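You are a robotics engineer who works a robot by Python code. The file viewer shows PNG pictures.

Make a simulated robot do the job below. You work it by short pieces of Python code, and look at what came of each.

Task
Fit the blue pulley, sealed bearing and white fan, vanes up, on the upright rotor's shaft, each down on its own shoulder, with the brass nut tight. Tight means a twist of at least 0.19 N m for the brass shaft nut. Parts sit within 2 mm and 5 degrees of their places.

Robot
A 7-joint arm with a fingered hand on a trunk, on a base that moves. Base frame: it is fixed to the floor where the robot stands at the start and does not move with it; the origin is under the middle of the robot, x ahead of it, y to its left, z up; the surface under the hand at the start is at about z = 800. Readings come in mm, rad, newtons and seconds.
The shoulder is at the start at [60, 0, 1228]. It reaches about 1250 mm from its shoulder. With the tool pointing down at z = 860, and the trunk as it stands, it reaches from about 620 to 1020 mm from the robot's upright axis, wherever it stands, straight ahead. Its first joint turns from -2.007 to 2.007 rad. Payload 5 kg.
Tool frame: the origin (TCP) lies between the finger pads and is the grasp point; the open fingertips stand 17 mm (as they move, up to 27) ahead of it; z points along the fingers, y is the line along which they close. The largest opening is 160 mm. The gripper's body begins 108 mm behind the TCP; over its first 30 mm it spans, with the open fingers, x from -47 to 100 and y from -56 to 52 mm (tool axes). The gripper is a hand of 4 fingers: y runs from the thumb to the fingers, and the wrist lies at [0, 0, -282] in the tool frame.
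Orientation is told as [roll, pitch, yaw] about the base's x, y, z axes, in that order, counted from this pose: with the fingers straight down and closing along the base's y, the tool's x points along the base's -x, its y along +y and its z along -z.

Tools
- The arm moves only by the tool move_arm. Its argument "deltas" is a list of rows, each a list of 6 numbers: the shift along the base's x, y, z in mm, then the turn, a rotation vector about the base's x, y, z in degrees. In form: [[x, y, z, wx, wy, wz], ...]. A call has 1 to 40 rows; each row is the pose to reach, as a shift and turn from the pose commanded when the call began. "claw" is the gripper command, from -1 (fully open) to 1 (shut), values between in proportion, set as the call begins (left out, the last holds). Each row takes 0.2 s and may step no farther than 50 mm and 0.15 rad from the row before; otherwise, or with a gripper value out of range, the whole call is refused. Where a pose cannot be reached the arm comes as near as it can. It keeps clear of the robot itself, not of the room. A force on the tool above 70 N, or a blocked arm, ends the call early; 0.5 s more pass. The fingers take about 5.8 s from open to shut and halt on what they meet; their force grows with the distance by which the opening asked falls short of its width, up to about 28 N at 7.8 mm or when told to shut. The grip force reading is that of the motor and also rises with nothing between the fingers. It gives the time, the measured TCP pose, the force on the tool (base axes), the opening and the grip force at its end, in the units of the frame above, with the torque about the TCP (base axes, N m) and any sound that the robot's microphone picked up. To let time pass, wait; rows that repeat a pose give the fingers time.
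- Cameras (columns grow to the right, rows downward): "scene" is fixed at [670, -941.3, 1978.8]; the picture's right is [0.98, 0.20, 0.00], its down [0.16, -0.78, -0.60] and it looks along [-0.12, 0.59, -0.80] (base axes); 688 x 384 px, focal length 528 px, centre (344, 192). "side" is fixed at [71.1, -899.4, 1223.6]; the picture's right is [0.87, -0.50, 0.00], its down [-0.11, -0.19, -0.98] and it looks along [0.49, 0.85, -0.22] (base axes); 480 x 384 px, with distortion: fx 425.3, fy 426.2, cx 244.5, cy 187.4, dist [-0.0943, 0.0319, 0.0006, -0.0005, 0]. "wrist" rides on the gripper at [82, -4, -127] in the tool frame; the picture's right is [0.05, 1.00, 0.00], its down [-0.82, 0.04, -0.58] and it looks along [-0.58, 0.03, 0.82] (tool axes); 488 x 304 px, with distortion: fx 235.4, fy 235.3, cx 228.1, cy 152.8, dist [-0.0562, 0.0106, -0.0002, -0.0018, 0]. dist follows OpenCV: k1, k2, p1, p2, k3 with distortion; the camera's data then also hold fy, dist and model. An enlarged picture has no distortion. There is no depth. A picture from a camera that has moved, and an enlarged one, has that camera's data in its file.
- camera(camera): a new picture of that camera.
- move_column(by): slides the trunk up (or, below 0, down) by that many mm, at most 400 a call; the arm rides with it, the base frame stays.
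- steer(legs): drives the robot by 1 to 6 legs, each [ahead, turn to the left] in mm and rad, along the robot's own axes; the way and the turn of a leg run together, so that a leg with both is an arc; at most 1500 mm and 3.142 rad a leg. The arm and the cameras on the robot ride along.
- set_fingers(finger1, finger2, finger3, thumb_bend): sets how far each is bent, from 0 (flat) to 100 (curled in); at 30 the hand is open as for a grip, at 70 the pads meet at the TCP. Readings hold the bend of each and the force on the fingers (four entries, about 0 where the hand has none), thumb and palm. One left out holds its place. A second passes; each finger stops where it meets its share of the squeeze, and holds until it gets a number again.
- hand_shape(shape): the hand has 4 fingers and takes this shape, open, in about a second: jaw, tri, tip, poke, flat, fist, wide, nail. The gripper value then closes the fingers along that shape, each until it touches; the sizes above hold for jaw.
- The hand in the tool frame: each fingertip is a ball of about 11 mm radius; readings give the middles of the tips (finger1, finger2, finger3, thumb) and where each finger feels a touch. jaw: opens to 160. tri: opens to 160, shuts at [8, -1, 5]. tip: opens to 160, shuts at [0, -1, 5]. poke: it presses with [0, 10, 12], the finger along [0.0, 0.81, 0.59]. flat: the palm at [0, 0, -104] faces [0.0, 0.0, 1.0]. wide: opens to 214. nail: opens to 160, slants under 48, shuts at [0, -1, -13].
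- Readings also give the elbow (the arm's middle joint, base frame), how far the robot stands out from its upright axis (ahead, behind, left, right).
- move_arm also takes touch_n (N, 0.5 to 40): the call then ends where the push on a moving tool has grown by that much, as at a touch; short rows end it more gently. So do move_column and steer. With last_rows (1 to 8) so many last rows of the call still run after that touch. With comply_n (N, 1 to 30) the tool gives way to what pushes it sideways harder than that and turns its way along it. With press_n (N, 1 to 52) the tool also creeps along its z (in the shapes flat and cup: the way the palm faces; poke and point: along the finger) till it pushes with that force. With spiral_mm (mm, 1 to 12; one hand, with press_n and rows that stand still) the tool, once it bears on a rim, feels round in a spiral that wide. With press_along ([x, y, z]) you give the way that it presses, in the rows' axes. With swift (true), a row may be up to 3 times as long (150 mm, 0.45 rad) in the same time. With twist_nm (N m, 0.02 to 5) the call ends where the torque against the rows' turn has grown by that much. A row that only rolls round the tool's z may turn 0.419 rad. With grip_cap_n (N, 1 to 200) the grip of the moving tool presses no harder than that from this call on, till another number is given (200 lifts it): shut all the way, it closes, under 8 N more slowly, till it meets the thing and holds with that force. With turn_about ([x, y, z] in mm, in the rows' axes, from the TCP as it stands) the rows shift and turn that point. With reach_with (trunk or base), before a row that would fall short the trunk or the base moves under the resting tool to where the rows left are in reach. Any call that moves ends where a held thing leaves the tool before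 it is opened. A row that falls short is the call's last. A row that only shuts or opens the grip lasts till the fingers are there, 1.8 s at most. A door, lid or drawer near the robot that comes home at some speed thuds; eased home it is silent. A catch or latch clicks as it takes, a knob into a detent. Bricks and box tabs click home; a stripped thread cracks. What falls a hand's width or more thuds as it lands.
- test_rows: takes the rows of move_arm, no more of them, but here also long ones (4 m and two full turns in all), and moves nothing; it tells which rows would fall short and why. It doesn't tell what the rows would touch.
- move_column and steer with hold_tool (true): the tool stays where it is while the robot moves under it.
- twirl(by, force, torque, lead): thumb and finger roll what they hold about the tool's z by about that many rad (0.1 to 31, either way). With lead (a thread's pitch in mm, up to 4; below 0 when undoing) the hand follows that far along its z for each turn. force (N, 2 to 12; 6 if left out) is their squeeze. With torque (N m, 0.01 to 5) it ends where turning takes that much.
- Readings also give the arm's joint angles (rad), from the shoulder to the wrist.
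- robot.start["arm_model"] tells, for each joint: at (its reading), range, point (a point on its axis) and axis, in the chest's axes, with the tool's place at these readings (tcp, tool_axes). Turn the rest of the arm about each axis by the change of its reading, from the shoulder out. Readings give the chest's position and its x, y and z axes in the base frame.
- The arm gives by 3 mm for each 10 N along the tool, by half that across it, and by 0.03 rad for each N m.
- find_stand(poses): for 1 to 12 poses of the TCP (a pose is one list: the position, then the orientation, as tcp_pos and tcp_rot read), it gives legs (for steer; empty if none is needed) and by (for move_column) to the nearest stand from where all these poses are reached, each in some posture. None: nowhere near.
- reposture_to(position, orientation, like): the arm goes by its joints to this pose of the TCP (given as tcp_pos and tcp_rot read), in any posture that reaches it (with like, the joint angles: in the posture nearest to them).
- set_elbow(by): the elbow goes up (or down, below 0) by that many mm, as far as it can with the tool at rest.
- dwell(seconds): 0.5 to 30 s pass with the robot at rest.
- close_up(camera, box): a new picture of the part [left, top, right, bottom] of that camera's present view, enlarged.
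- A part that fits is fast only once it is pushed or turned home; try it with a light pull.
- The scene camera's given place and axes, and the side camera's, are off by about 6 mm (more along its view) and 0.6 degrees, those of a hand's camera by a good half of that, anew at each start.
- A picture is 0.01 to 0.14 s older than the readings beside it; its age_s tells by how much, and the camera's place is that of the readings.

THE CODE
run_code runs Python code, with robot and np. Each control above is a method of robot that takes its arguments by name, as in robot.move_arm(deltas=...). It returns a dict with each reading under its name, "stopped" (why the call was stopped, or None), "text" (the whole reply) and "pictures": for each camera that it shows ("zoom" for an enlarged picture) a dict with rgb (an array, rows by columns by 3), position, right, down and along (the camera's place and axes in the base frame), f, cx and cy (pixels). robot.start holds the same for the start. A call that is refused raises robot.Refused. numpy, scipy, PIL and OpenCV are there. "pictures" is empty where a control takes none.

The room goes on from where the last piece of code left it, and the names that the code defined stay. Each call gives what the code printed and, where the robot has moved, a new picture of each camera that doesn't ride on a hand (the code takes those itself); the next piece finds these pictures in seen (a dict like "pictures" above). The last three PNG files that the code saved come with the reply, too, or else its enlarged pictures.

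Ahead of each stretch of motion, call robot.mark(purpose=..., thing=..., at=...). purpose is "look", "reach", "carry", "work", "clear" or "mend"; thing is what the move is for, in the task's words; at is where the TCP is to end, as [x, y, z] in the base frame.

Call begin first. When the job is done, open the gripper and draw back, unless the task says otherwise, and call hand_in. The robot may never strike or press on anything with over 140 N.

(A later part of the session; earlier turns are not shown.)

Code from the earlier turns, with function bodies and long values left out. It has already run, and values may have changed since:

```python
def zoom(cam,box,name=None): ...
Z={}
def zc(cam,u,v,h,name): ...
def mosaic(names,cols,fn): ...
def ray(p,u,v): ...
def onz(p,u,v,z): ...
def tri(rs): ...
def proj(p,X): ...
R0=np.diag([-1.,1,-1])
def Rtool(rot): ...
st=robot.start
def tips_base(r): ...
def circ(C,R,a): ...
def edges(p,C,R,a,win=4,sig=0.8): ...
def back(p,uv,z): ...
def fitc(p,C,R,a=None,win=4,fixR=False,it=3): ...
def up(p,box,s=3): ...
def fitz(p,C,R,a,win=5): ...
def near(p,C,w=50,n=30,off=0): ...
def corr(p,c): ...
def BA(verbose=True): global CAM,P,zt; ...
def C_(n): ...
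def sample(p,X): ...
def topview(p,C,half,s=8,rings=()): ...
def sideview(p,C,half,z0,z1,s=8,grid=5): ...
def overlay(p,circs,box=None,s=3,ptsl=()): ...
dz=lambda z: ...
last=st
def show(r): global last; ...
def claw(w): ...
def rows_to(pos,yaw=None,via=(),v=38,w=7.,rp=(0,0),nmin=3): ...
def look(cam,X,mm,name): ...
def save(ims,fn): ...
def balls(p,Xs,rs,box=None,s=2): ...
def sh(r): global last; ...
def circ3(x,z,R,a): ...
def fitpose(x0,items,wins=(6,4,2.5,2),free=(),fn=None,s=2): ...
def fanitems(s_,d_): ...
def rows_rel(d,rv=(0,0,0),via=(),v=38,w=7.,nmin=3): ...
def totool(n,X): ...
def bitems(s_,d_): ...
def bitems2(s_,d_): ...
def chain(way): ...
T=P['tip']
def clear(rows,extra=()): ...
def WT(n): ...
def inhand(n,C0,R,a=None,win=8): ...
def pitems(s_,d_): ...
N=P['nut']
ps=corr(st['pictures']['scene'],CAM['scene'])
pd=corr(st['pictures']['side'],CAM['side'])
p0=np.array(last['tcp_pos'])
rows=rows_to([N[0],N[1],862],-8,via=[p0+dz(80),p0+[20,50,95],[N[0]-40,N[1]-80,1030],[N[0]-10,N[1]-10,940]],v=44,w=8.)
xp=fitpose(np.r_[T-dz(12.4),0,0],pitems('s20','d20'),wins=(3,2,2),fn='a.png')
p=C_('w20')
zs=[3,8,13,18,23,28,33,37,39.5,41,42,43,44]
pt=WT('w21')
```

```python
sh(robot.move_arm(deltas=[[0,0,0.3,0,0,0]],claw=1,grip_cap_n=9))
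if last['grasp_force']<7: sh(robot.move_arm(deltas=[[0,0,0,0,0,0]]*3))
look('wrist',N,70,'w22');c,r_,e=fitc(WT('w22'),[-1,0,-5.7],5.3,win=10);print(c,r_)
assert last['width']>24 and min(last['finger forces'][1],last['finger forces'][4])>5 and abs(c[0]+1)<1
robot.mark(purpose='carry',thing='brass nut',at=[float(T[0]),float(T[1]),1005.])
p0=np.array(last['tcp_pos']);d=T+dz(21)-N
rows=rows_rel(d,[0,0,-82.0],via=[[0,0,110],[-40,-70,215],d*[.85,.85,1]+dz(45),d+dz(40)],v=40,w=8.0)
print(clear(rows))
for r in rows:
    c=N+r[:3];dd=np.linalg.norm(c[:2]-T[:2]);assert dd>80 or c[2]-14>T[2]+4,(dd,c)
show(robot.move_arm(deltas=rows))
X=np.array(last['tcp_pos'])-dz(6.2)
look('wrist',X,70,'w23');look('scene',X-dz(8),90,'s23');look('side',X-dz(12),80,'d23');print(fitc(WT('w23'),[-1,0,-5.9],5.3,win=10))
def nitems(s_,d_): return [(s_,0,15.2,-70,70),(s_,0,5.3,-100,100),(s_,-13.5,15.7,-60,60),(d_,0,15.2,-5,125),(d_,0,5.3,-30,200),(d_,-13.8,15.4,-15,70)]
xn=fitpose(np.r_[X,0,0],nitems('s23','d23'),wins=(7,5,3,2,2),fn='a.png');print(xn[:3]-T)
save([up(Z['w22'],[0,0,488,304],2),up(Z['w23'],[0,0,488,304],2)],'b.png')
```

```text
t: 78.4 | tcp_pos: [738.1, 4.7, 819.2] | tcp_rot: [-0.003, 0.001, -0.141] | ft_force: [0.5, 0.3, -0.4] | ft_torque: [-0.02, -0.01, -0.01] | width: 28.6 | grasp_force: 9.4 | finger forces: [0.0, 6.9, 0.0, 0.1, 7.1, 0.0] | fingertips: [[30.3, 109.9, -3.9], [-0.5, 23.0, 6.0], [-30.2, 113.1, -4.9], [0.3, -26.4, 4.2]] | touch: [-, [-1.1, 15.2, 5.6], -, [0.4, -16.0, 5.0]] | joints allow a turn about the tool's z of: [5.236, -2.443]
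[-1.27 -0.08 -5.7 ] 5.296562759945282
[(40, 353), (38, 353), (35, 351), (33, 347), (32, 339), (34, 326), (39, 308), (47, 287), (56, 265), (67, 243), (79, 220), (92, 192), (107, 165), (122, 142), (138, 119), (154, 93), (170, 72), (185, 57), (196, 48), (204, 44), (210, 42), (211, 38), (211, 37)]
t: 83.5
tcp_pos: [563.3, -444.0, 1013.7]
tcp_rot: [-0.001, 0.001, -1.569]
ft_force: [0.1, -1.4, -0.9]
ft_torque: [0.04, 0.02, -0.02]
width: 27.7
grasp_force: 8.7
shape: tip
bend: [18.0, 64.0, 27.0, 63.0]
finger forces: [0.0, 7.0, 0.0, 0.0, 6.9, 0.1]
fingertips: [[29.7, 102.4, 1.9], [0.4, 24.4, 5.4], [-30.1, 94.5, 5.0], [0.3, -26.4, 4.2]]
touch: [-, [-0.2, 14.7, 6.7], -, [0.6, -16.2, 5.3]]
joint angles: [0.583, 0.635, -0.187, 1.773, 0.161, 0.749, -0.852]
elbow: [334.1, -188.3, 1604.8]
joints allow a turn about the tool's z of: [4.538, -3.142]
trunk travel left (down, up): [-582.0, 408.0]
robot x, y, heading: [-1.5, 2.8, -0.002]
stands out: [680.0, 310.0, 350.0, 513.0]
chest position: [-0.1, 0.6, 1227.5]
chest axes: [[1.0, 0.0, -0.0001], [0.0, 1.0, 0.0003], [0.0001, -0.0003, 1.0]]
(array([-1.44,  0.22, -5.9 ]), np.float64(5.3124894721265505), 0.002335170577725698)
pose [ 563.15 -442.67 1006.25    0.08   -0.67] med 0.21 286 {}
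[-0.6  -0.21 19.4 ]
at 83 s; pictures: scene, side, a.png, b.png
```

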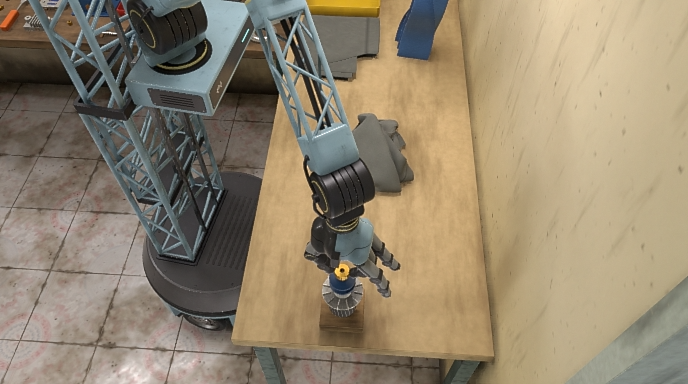

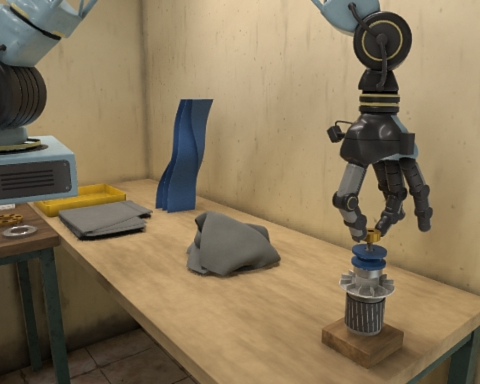

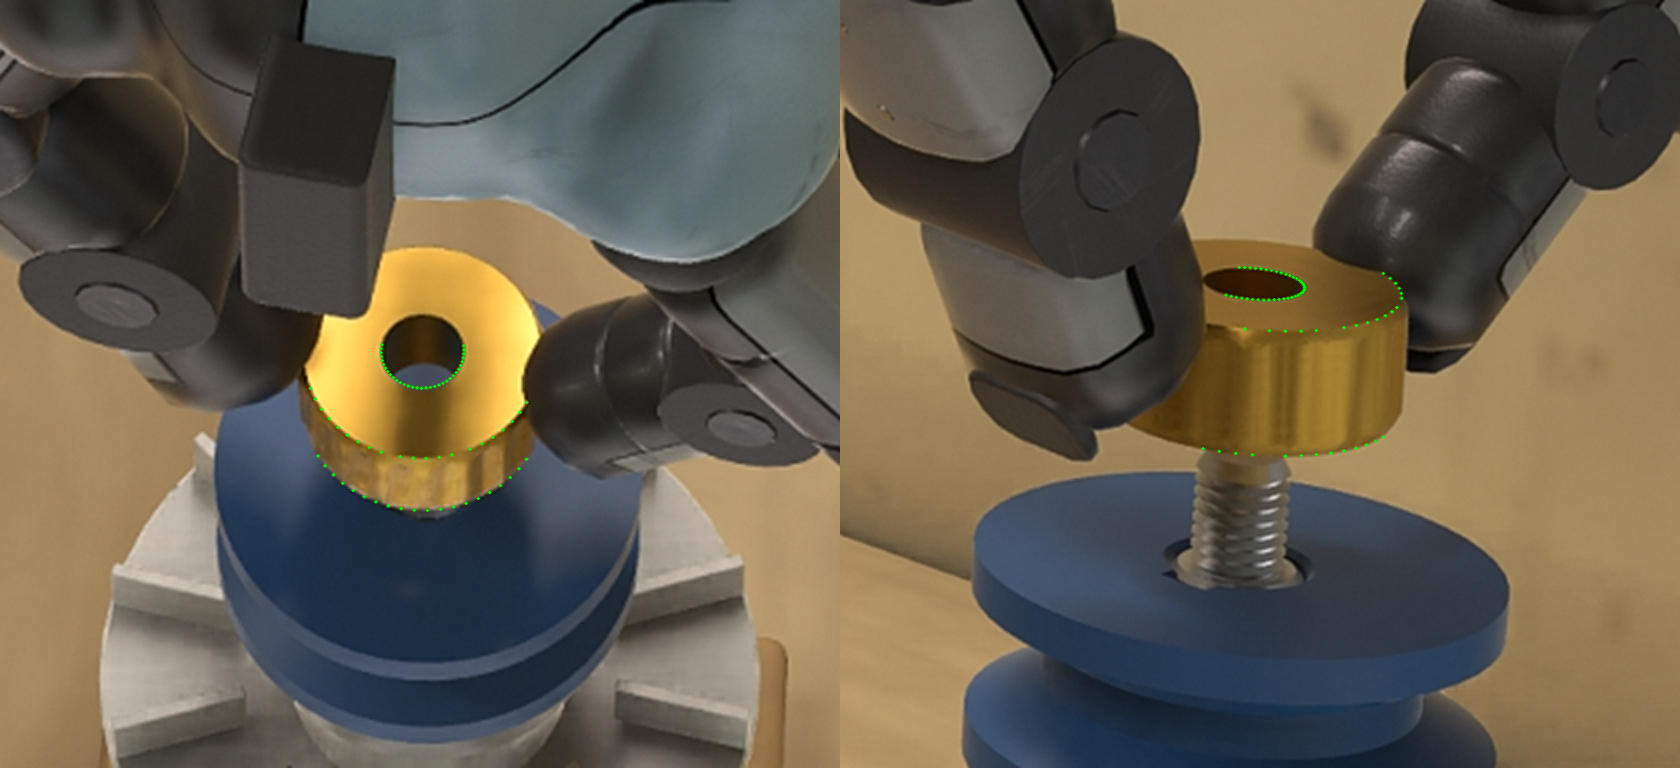

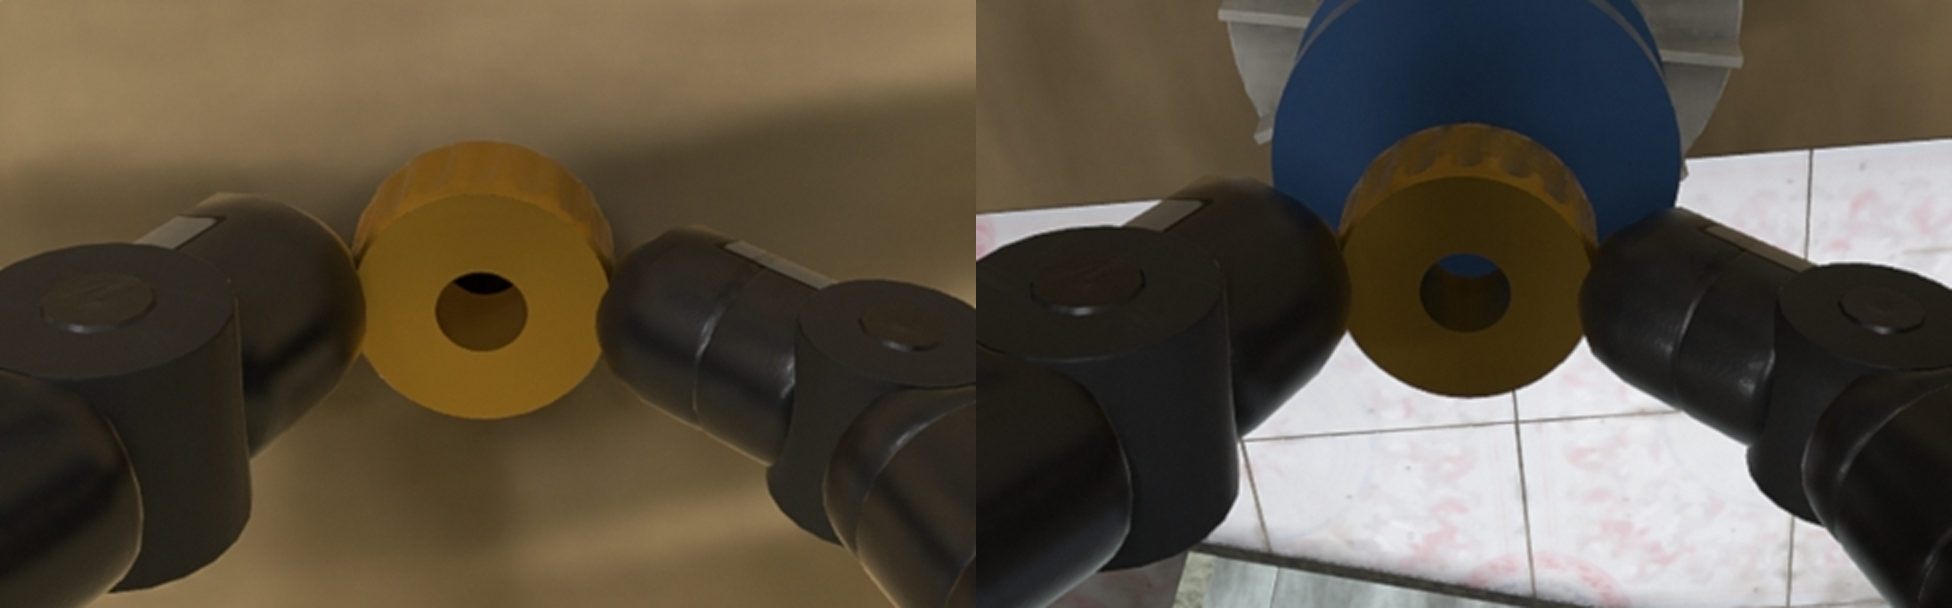

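```python
zs=[1.5,3,4.5,5.5,6.5,7.5,8.3,9.1,9.9,10.7,11.5]
sh(robot.move_arm(deltas=[[0.35,0.2,-z,0,0.4,0] for z in zs],touch_n=3))
X=np.array(last['tcp_pos'])-dz(6.5)
look('wrist',X,70,'w24');look('scene',X-dz(8),90,'s24');look('side',X-dz(12),80,'d24');print(fitc(WT('w24'),[-1,0,-5.9],5.3,win=10))
xn=fitpose(np.r_[T[:2],X[2],0,0],nitems('s24','d24'),wins=(7,5,3,2,2),fn='a.png');print(xn[:3]-T)
```

```text
t: 86.0 | tcp_pos: [564.4, -443.0, 1003.4] | tcp_rot: [-0.001, 0.001, -1.569] | ft_force: [-0.7, -0.1, -0.8] | ft_torque: [0.04, 0.05, 0.01] | width: 27.7 | grasp_force: 9.2 | finger forces: [0.0, 6.8, 0.0, 0.0, 7.3, 0.0] | fingertips: [[29.7, 102.4, 1.9], [0.6, 22.7, 6.3], [-30.1, 94.5, 5.0], [0.3, -26.4, 4.2]] | touch: [-, [-0.7, 15.5, 6.4], -, [1.0, -15.8, 6.6]] | joints allow a turn about the tool's z of: [4.538, -3.142]
(array([-1.39,  0.12, -5.9 ]), np.float64(5.366201850838745), 0.054482928615842585)
pose [ 564.27 -441.98  996.67   -0.77   -0.5 ] med 0.21 270 {}
[0.52 0.48 9.82]
at 86 s; pictures: scene, side, a.png
```

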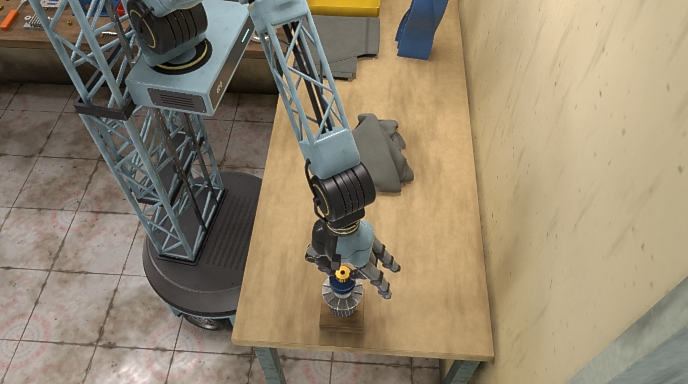

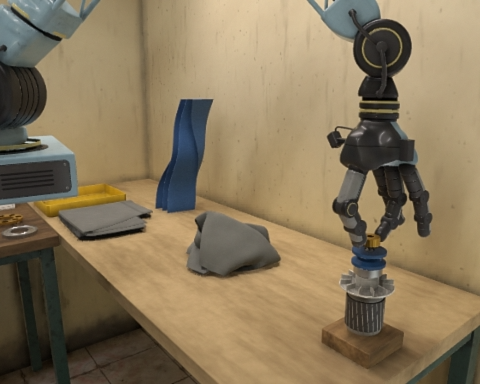

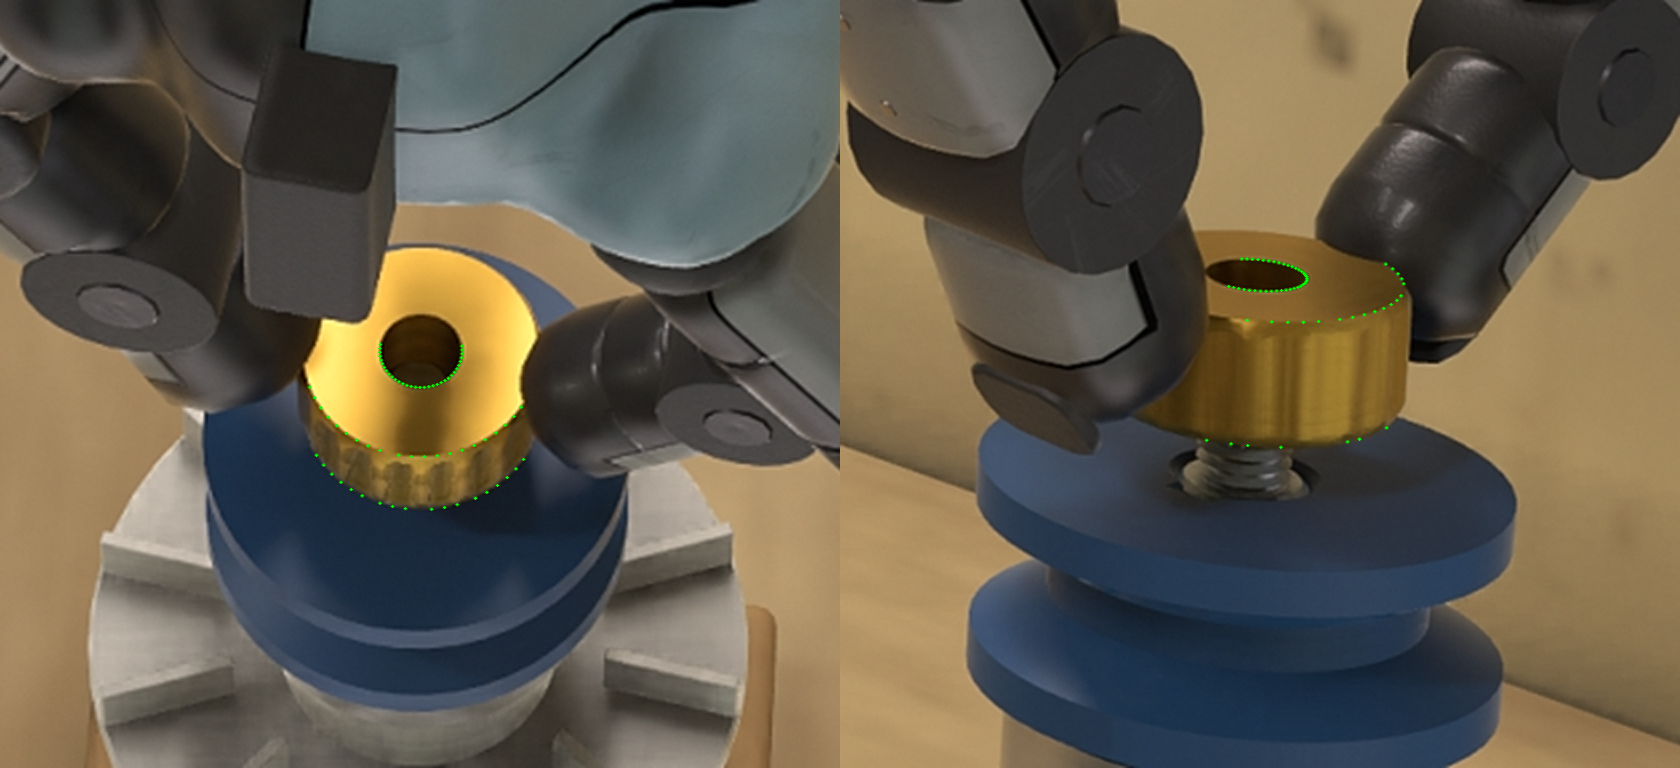

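```python
zs=[0.7*i for i in range(1,10)]
sh(robot.move_arm(deltas=[[-0.3,-0.3,-z,0,0,0] for z in zs],touch_n=2.5))
X=np.array(last['tcp_pos'])-dz(6.5)
look('wrist',X,70,'w25');look('scene',X-dz(8),90,'s25');look('side',X-dz(12),80,'d25');print(fitc(WT('w25'),[-1,0,-5.9],5.3,win=10))
xn=fitpose(np.r_[T[:2],X[2],0,0],nitems('s25','d25'),wins=(7,5,3,2,2),fn='a.png');print(xn[:3]-T)
```

```text
t: 87.1 | tcp_pos: [562.8, -443.3, 1002.3] | tcp_rot: [-0.001, 0.001, -1.569] | ft_force: [0.8, -0.2, -1.3] | ft_torque: [0.04, 0.01, -0.01] | width: 27.8 | grasp_force: 8.5 | finger forces: [0.0, 7.4, 0.0, 0.1, 7.4, 0.0] | fingertips: [[29.7, 102.4, 1.9], [-0.4, 23.7, 6.3], [-30.1, 94.5, 5.0], [0.3, -26.4, 4.2]] | touch: [-, [0.0, 16.7, 6.0], -, [1.0, -16.6, 6.1]] | joints allow a turn about the tool's z of: [4.538, -3.142] | stopped in row 3: the force on the tool changed by as much as was asked; the commanded pose now lies on the row's line, as far along as the tool got
(array([-1.57,  0.35, -5.9 ]), np.float64(5.307455945817474), 0.007776371530332504)
pose [ 563.82 -442.35  994.62    0.07    0.12] med 0.39 276 {}
[0.07 0.1  7.77]
at 87 s; pictures: scene, side, a.png
```

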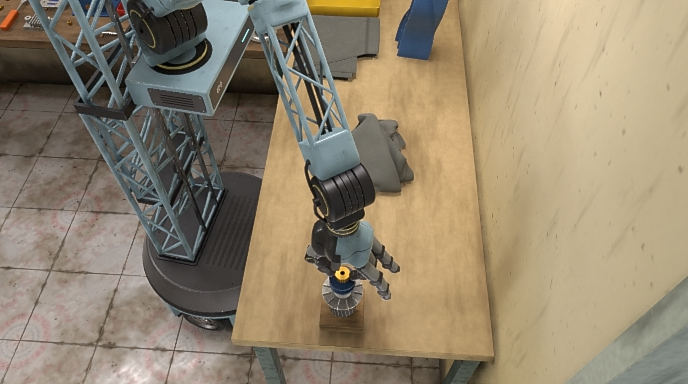

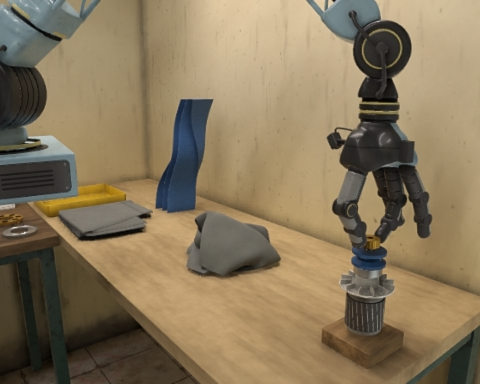

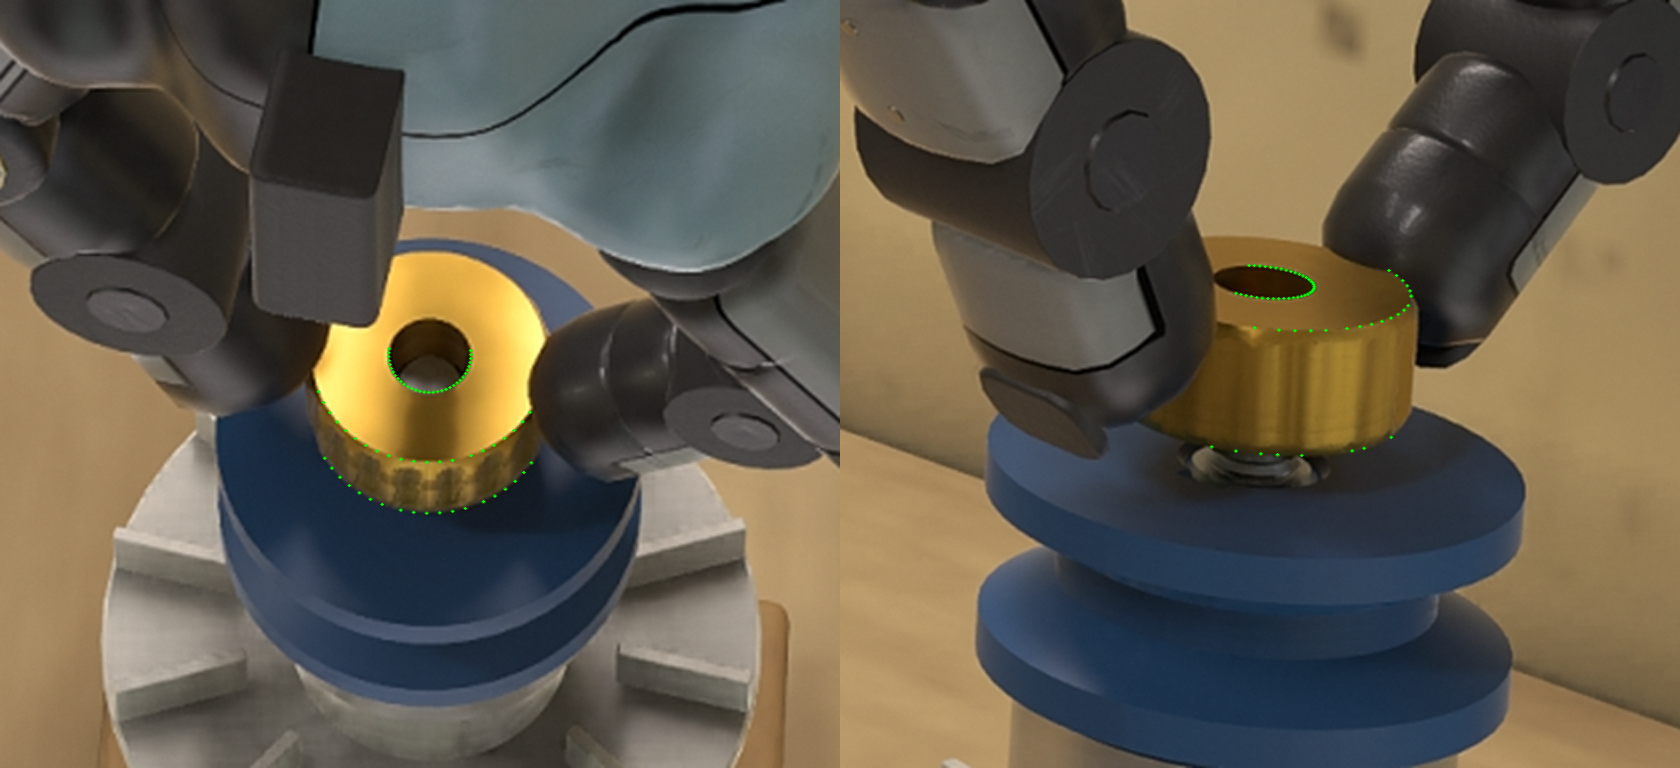

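```python
robot.mark(purpose='work',thing='brass nut',at=[float(T[0]),float(T[1]),996.])
show(robot.twirl(by=6.3,force=6,torque=0.25,lead=1.5))
def nutlook(k,z):
    X=np.r_[T[:2],T[2]+z]
    look('wrist',X,70,'w%d'%k);look('scene',T,90,'s%d'%k);look('side',T-dz(4),80,'d%d'%k)
    xn=fitpose(np.r_[X,0,0],nitems('s%d'%k,'d%d'%k),wins=(7,5,3,2,2),fn='a.png');print('nut',xn[:3]-T)
    save([up(Z['w%d'%k],[0,0,488,304],2)],'b.png');return xn
xn=nutlook(26,6.8)
```

```text
t: 104.0
tcp_pos: [562.7, -443.6, 1002.7]
tcp_rot: [0.005, -0.001, 1.548]
ft_force: [-0.4, 0.3, 0.0]
mean force: [-0.1, -0.3, 0.54]
ft_torque: [-0.04, 0.02, -0.02]
width: 39.3
grasp_force: 0.0
shape: tip
bend: [2.0, 60.0, 3.0, 60.0]
finger forces: [0.0, 0.0, 0.1, 0.0, 0.1, 0.0]
fingertips: [[30.4, 123.7, -14.2], [0.3, 30.2, 7.4], [-29.3, 122.6, -14.3], [-0.1, -31.8, 4.0]]
joint angles: [0.145, 0.815, -0.813, 1.773, 0.74, 0.894, 1.868]
elbow: [436.2, -84.3, 1544.4]
trunk travel left (down, up): [-583.0, 407.0]
robot x, y, heading: [-1.5, 2.8, -0.002]
stands out: [649.0, 310.0, 350.0, 550.0]
chest position: [-0.2, 0.8, 1228.0]
chest axes: [[1.0, 0.0, -0.0001], [0.0, 1.0, 0.0001], [0.0001, -0.0001, 1.0]]
fingers rolled: 6.301
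strokes: 3
pose [ 563.78 -442.44  993.15   -0.14   -0.08] med 0.24 254 {}
nut [0.03 0.01 6.3 ]
at 104 s; pictures: scene, side, a.png, b.png
```

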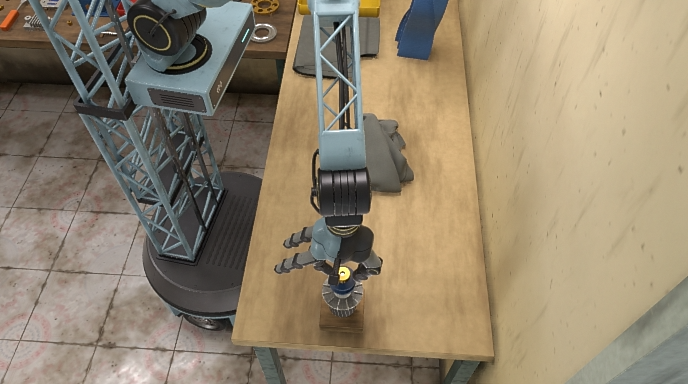

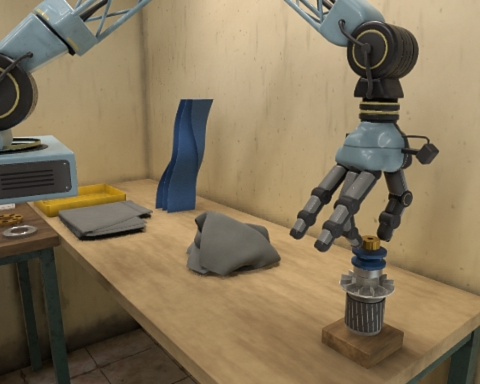

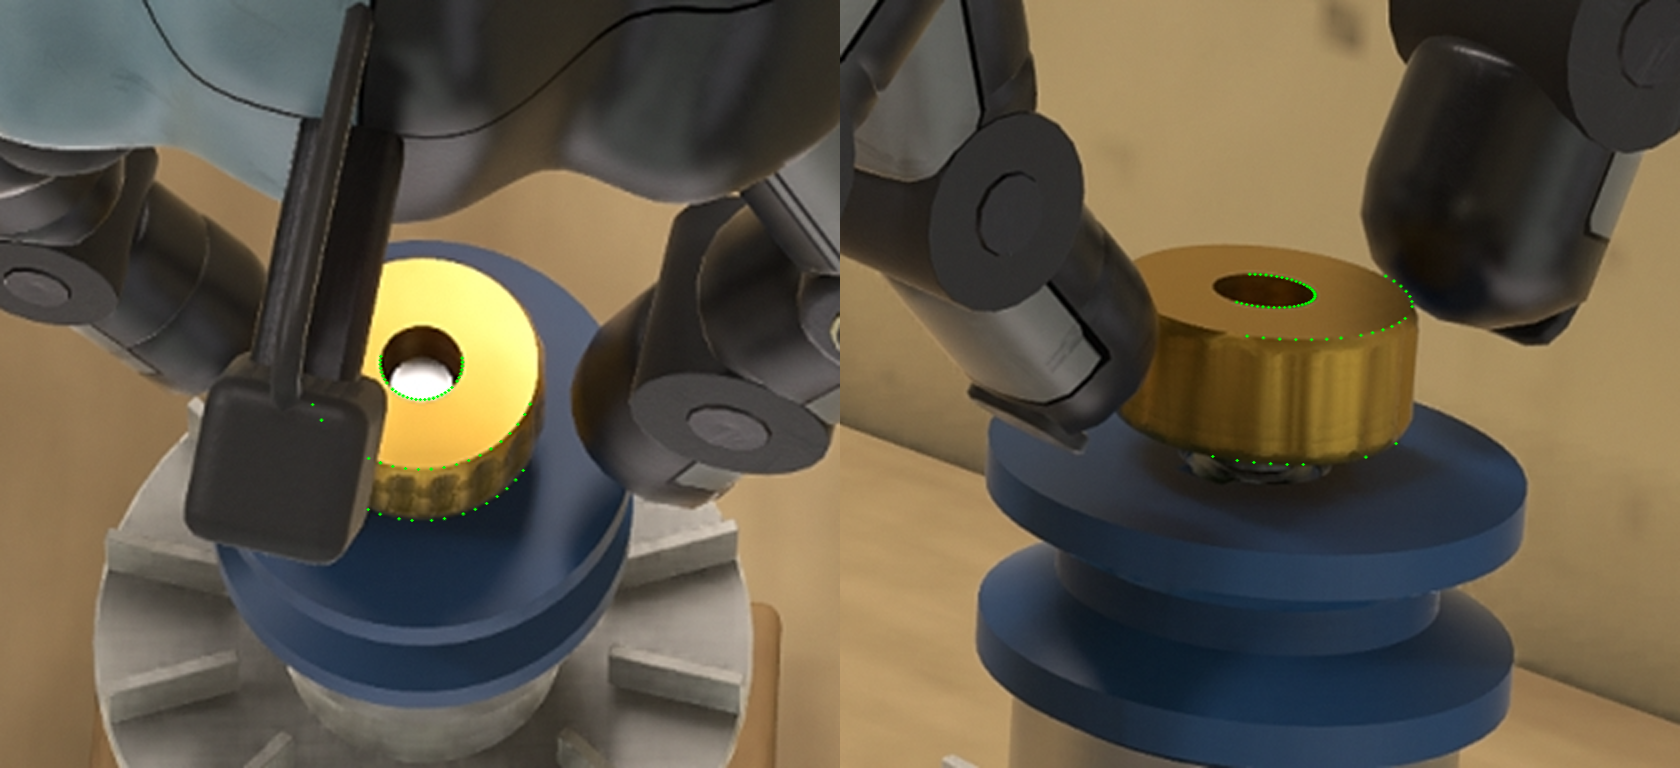

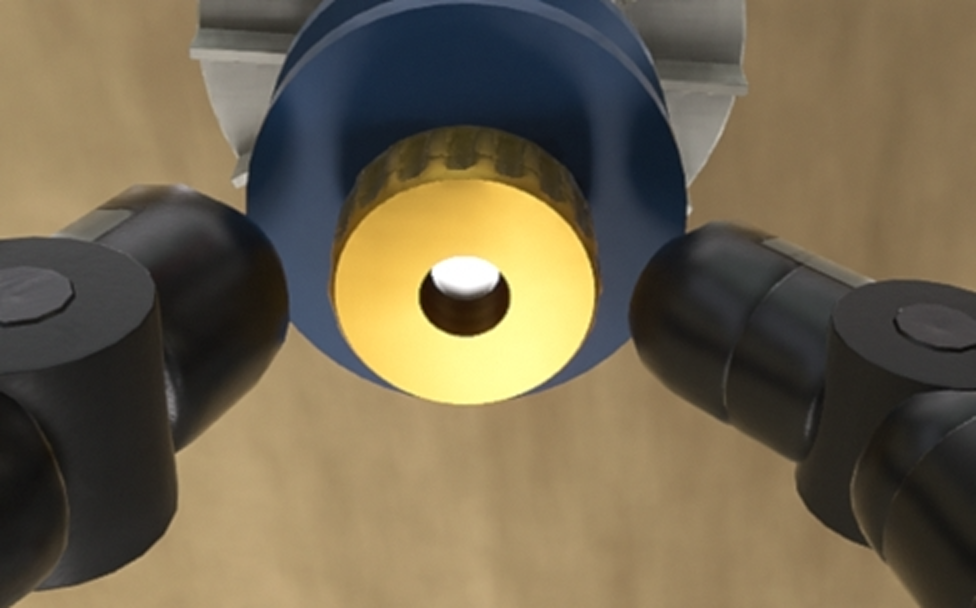

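```python
for n in('w21','w23','w25','w26'):
    a=np.radians(np.r_[np.linspace(-65,65,40),np.linspace(115,245,40)])
    print(n,inhand(n,[-1.4,0,-6],15.2,a,win=6),fitc(WT(n),[-1.4,0,-5.9],5.3,win=10)[0])
print(inhand('w26',[-1,0,-26.5],28.,np.radians(np.linspace(100,260,60)),win=5),inhand('w25',[-1,0,-26.5],28.,np.radians(np.linspace(110,250,60)),win=5))
t=tips_base(last)[[1,3]]
save([balls(C_('d26'),t,[11,13]),balls(C_('d25'),Z['d25']['tips'][[1,3]],[11,13])],'a.png')
```

```text
w21 (array([-0.18, -0.03, -6.91]), 0.061210507363362865) [-0.77 -0.05 -5.9 ]
w23 (array([-0.04,  0.24, -8.34]), 0.06023692164383476) [-1.44  0.22 -5.9 ]
w25 (array([ 0.01,  0.33, -8.67]), 0.05163740653311333) [-1.57  0.35 -5.9 ]
w26 (array([-0.42,  0.54, -9.68]), 0.04049061380483021) [-2.73  0.54 -5.9 ]
(array([ -1.35,   0.39, -27.37]), 0.031093053728184827) (array([ -0.78,   0.44, -27.21]), 0.005971382535136627)
at 104 s; pictures: a.png
```

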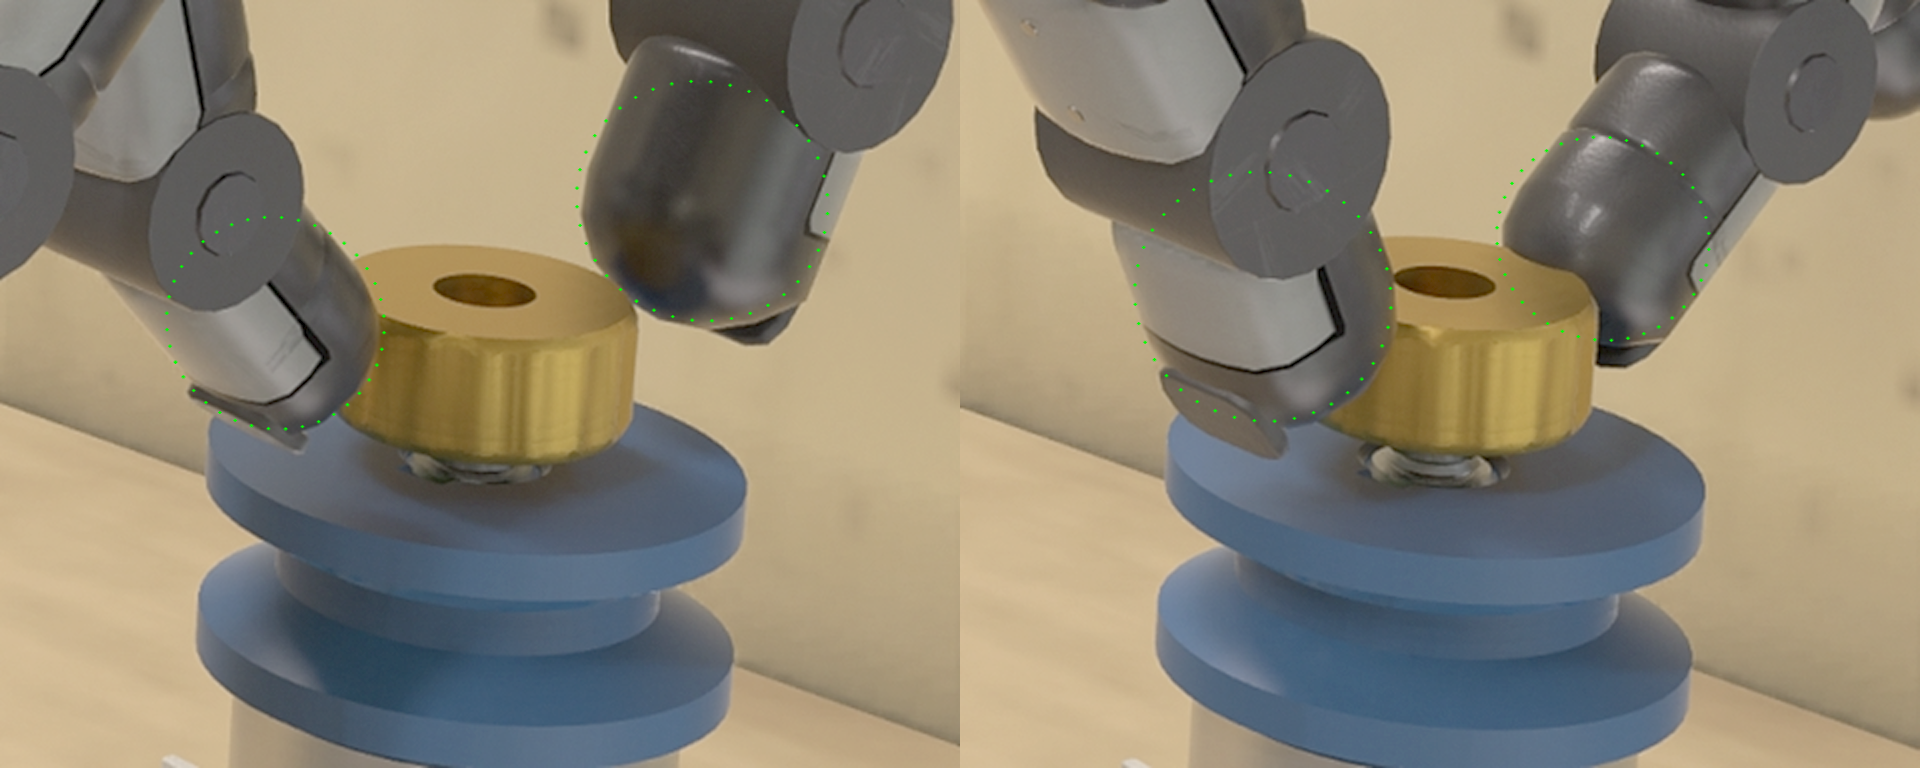

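```python
sh(robot.move_arm(deltas=[[-0.2,0,-1.2,0,0,0],[-0.3,0,-2.2,0,0,0]]))
show(robot.twirl(by=18.8,force=6,torque=0.25,lead=1.5))
xn=nutlook(27,1.9)
print(inhand('w27',[-1,0,-21.5],28.,np.radians(np.linspace(120,240,60)),win=9))
```

```text
t: 104.5 | tcp_pos: [562.9, -443.6, 999.7] | tcp_rot: [0.005, -0.001, 1.548] | ft_force: [0.4, -0.1, 0.0] | ft_torque: [-0.01, 0.0, -0.02] | width: 38.5 | grasp_force: 0.1 | finger forces: [0.0, 0.0, 0.0, 0.0, 0.0, 0.0] | fingertips: [[29.8, 124.9, -15.0], [0.3, 30.2, 7.4], [-29.5, 123.8, -15.5], [-0.1, -31.8, 4.0]] | joints allow a turn about the tool's z of: [1.396, -6.283]
t: 171.3
tcp_pos: [563.8, -443.9, 993.9]
tcp_rot: [0.0, -0.028, -2.665]
ft_force: [0.2, 0.0, 0.2]
mean force: [-0.36, -0.12, 0.26]
ft_torque: [-0.07, 0.0, 0.02]
width: 30.9
grasp_force: 5.7
shape: tip
bend: [27.0, 61.0, 27.0, 63.0]
finger forces: [0.0, 5.9, 0.1, 0.1, 5.7, 0.1]
fingertips: [[30.2, 95.0, 3.9], [-0.4, 27.9, 6.9], [-31.0, 94.9, 3.8], [-0.3, -27.4, 3.6]]
touch: [-, [-2.8, 26.9, 19.3], -, [1.4, -15.9, 3.5]]
joint angles: [0.536, 0.674, -0.237, 1.768, 0.185, 0.733, 0.232]
elbow: [347.7, -182.1, 1594.5]
trunk travel left (down, up): [-583.0, 407.0]
robot x, y, heading: [-1.5, 2.8, -0.002]
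stands out: [665.0, 310.0, 350.0, 559.0]
chest position: [-0.2, 0.8, 1228.0]
chest axes: [[1.0, 0.0, -0.0001], [0.0, 1.0, 0.0001], [0.0001, -0.0001, 1.0]]
fingers rolled: 16.755
strokes: 6
stopped: the grip shut on nothing
pose [ 564.26 -442.11  988.92   -0.28   -0.24] med 0.22 172 {}
nut [0.51 0.34 2.07]
(array([ -0.14,  -0.4 , -26.84]), 0.06309642333004462)
at 172 s; pictures: scene, side, a.png, b.png
```

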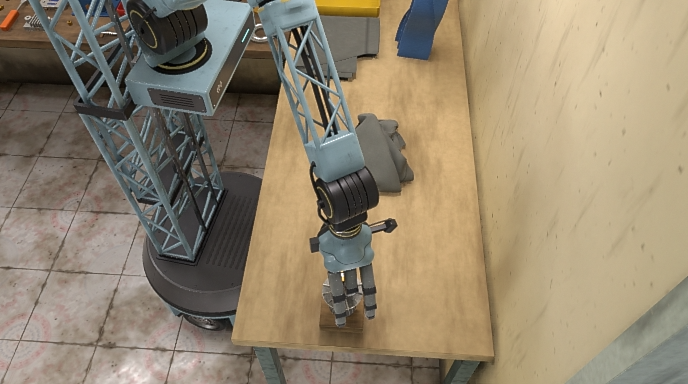

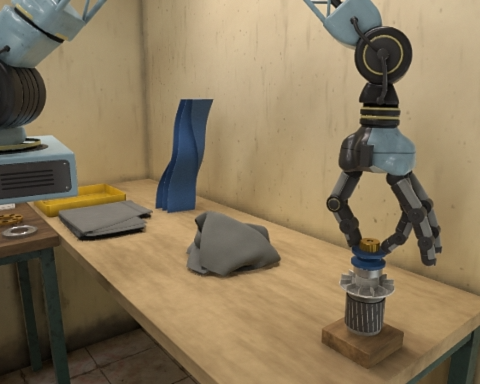

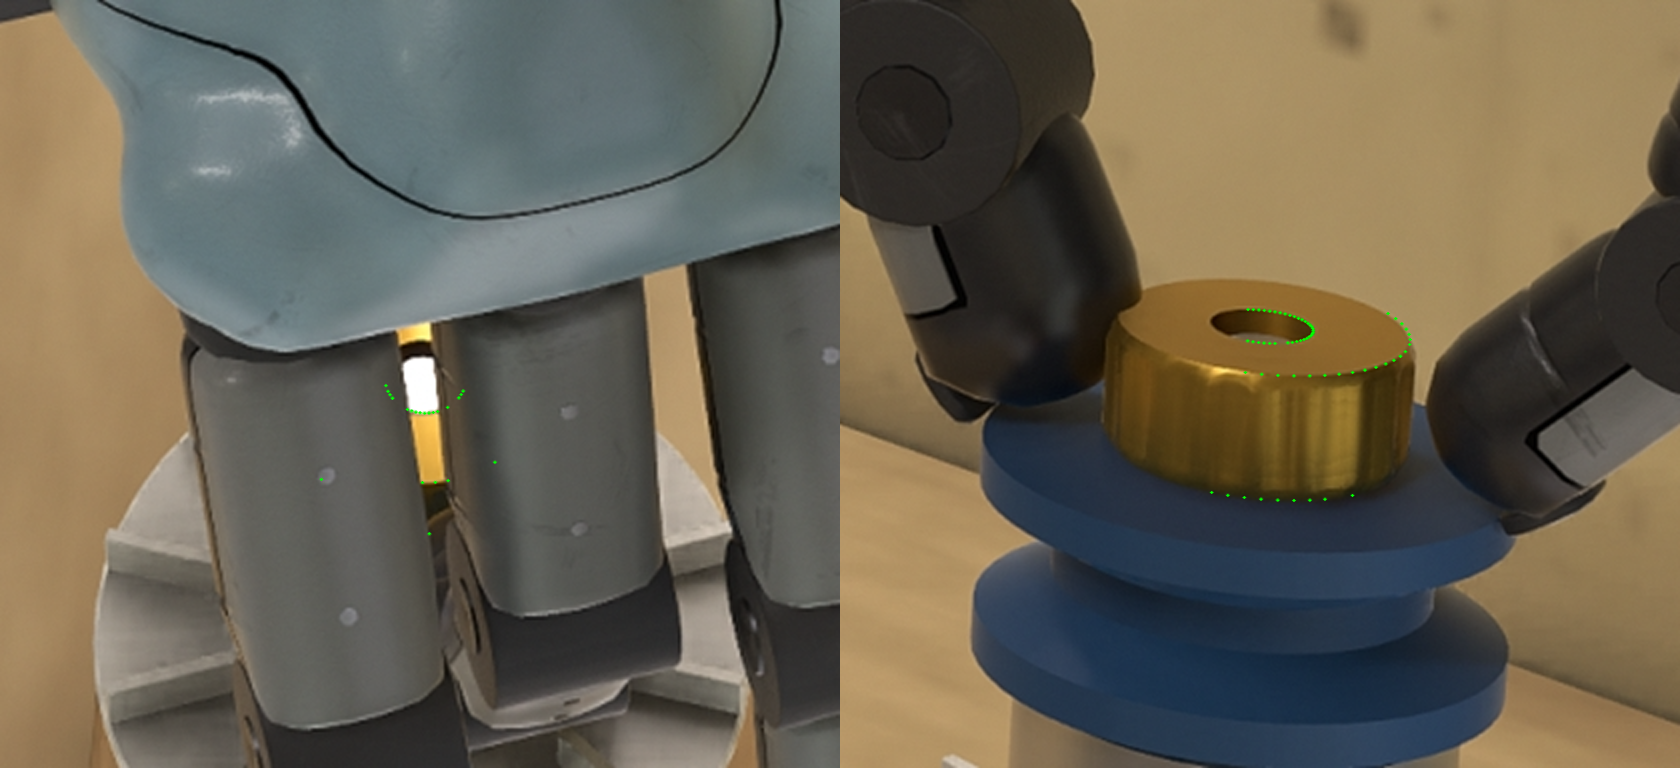

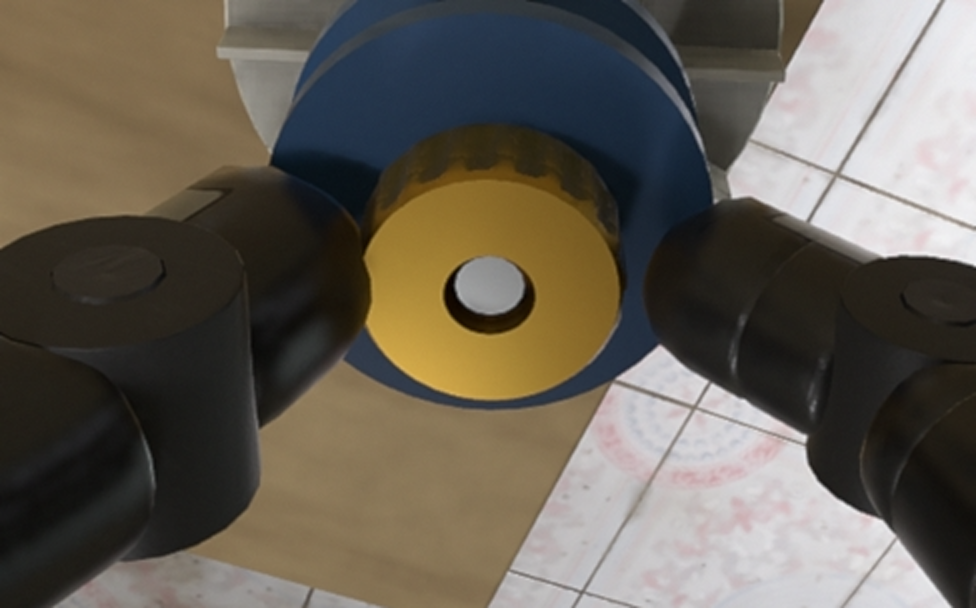

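```python
zc('side',364,325,96,'d_rot3');zc('scene',343,305,70,'s_rot3')
save([Z['d_rot2']['rgb'],Z['d_rot3']['rgb'],np.clip(np.abs(Z['d_rot2']['rgb'].astype(int)-Z['d_rot3']['rgb'])*4,0,255).astype(np.uint8)],'a.png')
a=np.radians(np.r_[np.linspace(-65,65,40),np.linspace(115,245,40)])
print(inhand('w27',[-1.4,0,-4.5],15.1,a,win=8),inhand('w26',[-1.4,0,-8.5],15.1,a,win=8),inhand('w21',[-1.4,0,-5.5],15.1,a,win=8))
for n in('d25','d26','d27'):
    p=C_(n);print(n,fitc(p,T-dz(12.45),28,near(p,T,60,40),fixR=True,win=5)[0]-T, fitc(p,T+dz({'d25':7.8,'d26':6.3,'d27':2.3}[n]),5.3,fixR=True)[0]-T)
r=robot.camera(camera='side');print(r['text'])
```

```text
(array([ 0.18, -0.46, -5.9 ]), 0.06813222240565153) (array([-0.93,  0.55, -8.82]), 0.030600672841433862) (array([-0.7 , -0.03, -6.03]), 0.06191348113102002)
d25 [  0.09  -0.33 -12.45] [ 0.08 -0.13  7.8 ]
d26 [  0.09  -0.3  -12.45] [ 0.09 -0.06  6.3 ]
d27 [ -0.12   0.45 -12.45] [ 0.13 -0.06  2.3 ]
taken
at 174 s; pictures: a.png
```

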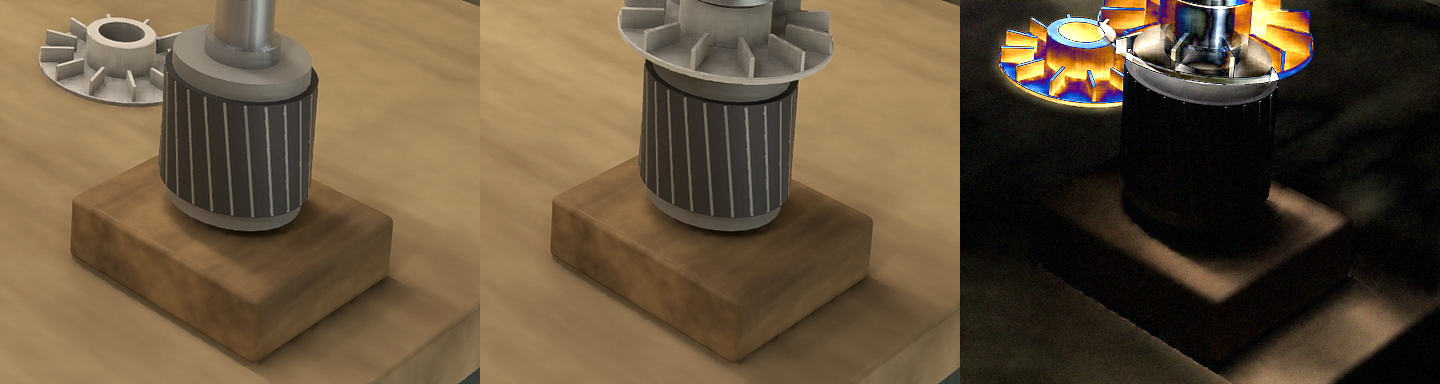

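```python
robot.mark(purpose='work',thing='brass nut',at=[float(T[0]),float(T[1]),995.])
sh(robot.move_arm(deltas=[[-0.5,0,1.0,0,0,0]],claw=claw(42)))
p0=np.array(last['tcp_pos'])
show(robot.move_arm(deltas=rows_to(p0+[0,0,0.2],-50,w=8.3)))
xn=nutlook(28,2.3);print(inhand('w28',[-1.4,0,-6.5],15.1,a,win=9))
```

```text
t: 175.1 | tcp_pos: [562.3, -442.4, 994.4] | tcp_rot: [-0.002, -0.028, -2.665] | ft_force: [0.1, 0.0, 0.3] | ft_torque: [-0.01, -0.01, -0.01] | width: 31.7 | grasp_force: 0.1 | finger forces: [0.0, 0.1, 0.0, 0.1, 0.1, 0.0] | fingertips: [[30.2, 95.0, 3.9], [0.3, 29.4, 6.1], [-31.0, 94.9, 3.8], [-0.5, -27.8, 3.9]] | joints allow a turn about the tool's z of: [3.491, -4.189]
t: 179.4
tcp_pos: [562.8, -442.8, 995.7]
tcp_rot: [0.004, 0.006, -0.869]
ft_force: [-0.3, 0.7, -0.3]
ft_torque: [-0.01, 0.0, -0.04]
width: 41.7
grasp_force: 0.0
shape: tip
bend: [2.0, 60.0, 1.0, 60.0]
finger forces: [0.0, 0.0, 0.1, 0.1, 0.0, 0.0]
fingertips: [[29.5, 122.2, -13.1], [0.1, 30.6, 5.3], [-30.9, 124.6, -14.9], [0.8, -33.5, 3.5]]
joint angles: [0.895, 0.667, 0.229, 1.775, -0.206, 0.731, -1.258]
elbow: [281.1, -260.6, 1591.1]
joints allow a turn about the tool's z of: [5.236, -2.443]
trunk travel left (down, up): [-583.0, 407.0]
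robot x, y, heading: [-1.5, 2.8, -0.002]
stands out: [696.0, 310.0, 350.0, 511.0]
chest position: [-0.2, 0.8, 1228.0]
chest axes: [[1.0, 0.0, -0.0001], [0.0, 1.0, 0.0001], [0.0001, -0.0001, 1.0]]
pose [ 563.76 -442.31  989.34    0.64    0.62] med 0.21 181 {}
nut [0.01 0.14 2.49]
(array([-4.09,  0.56, -0.71]), 0.0728353027533446)
at 179 s; pictures: scene, side, a.png, b.png
```

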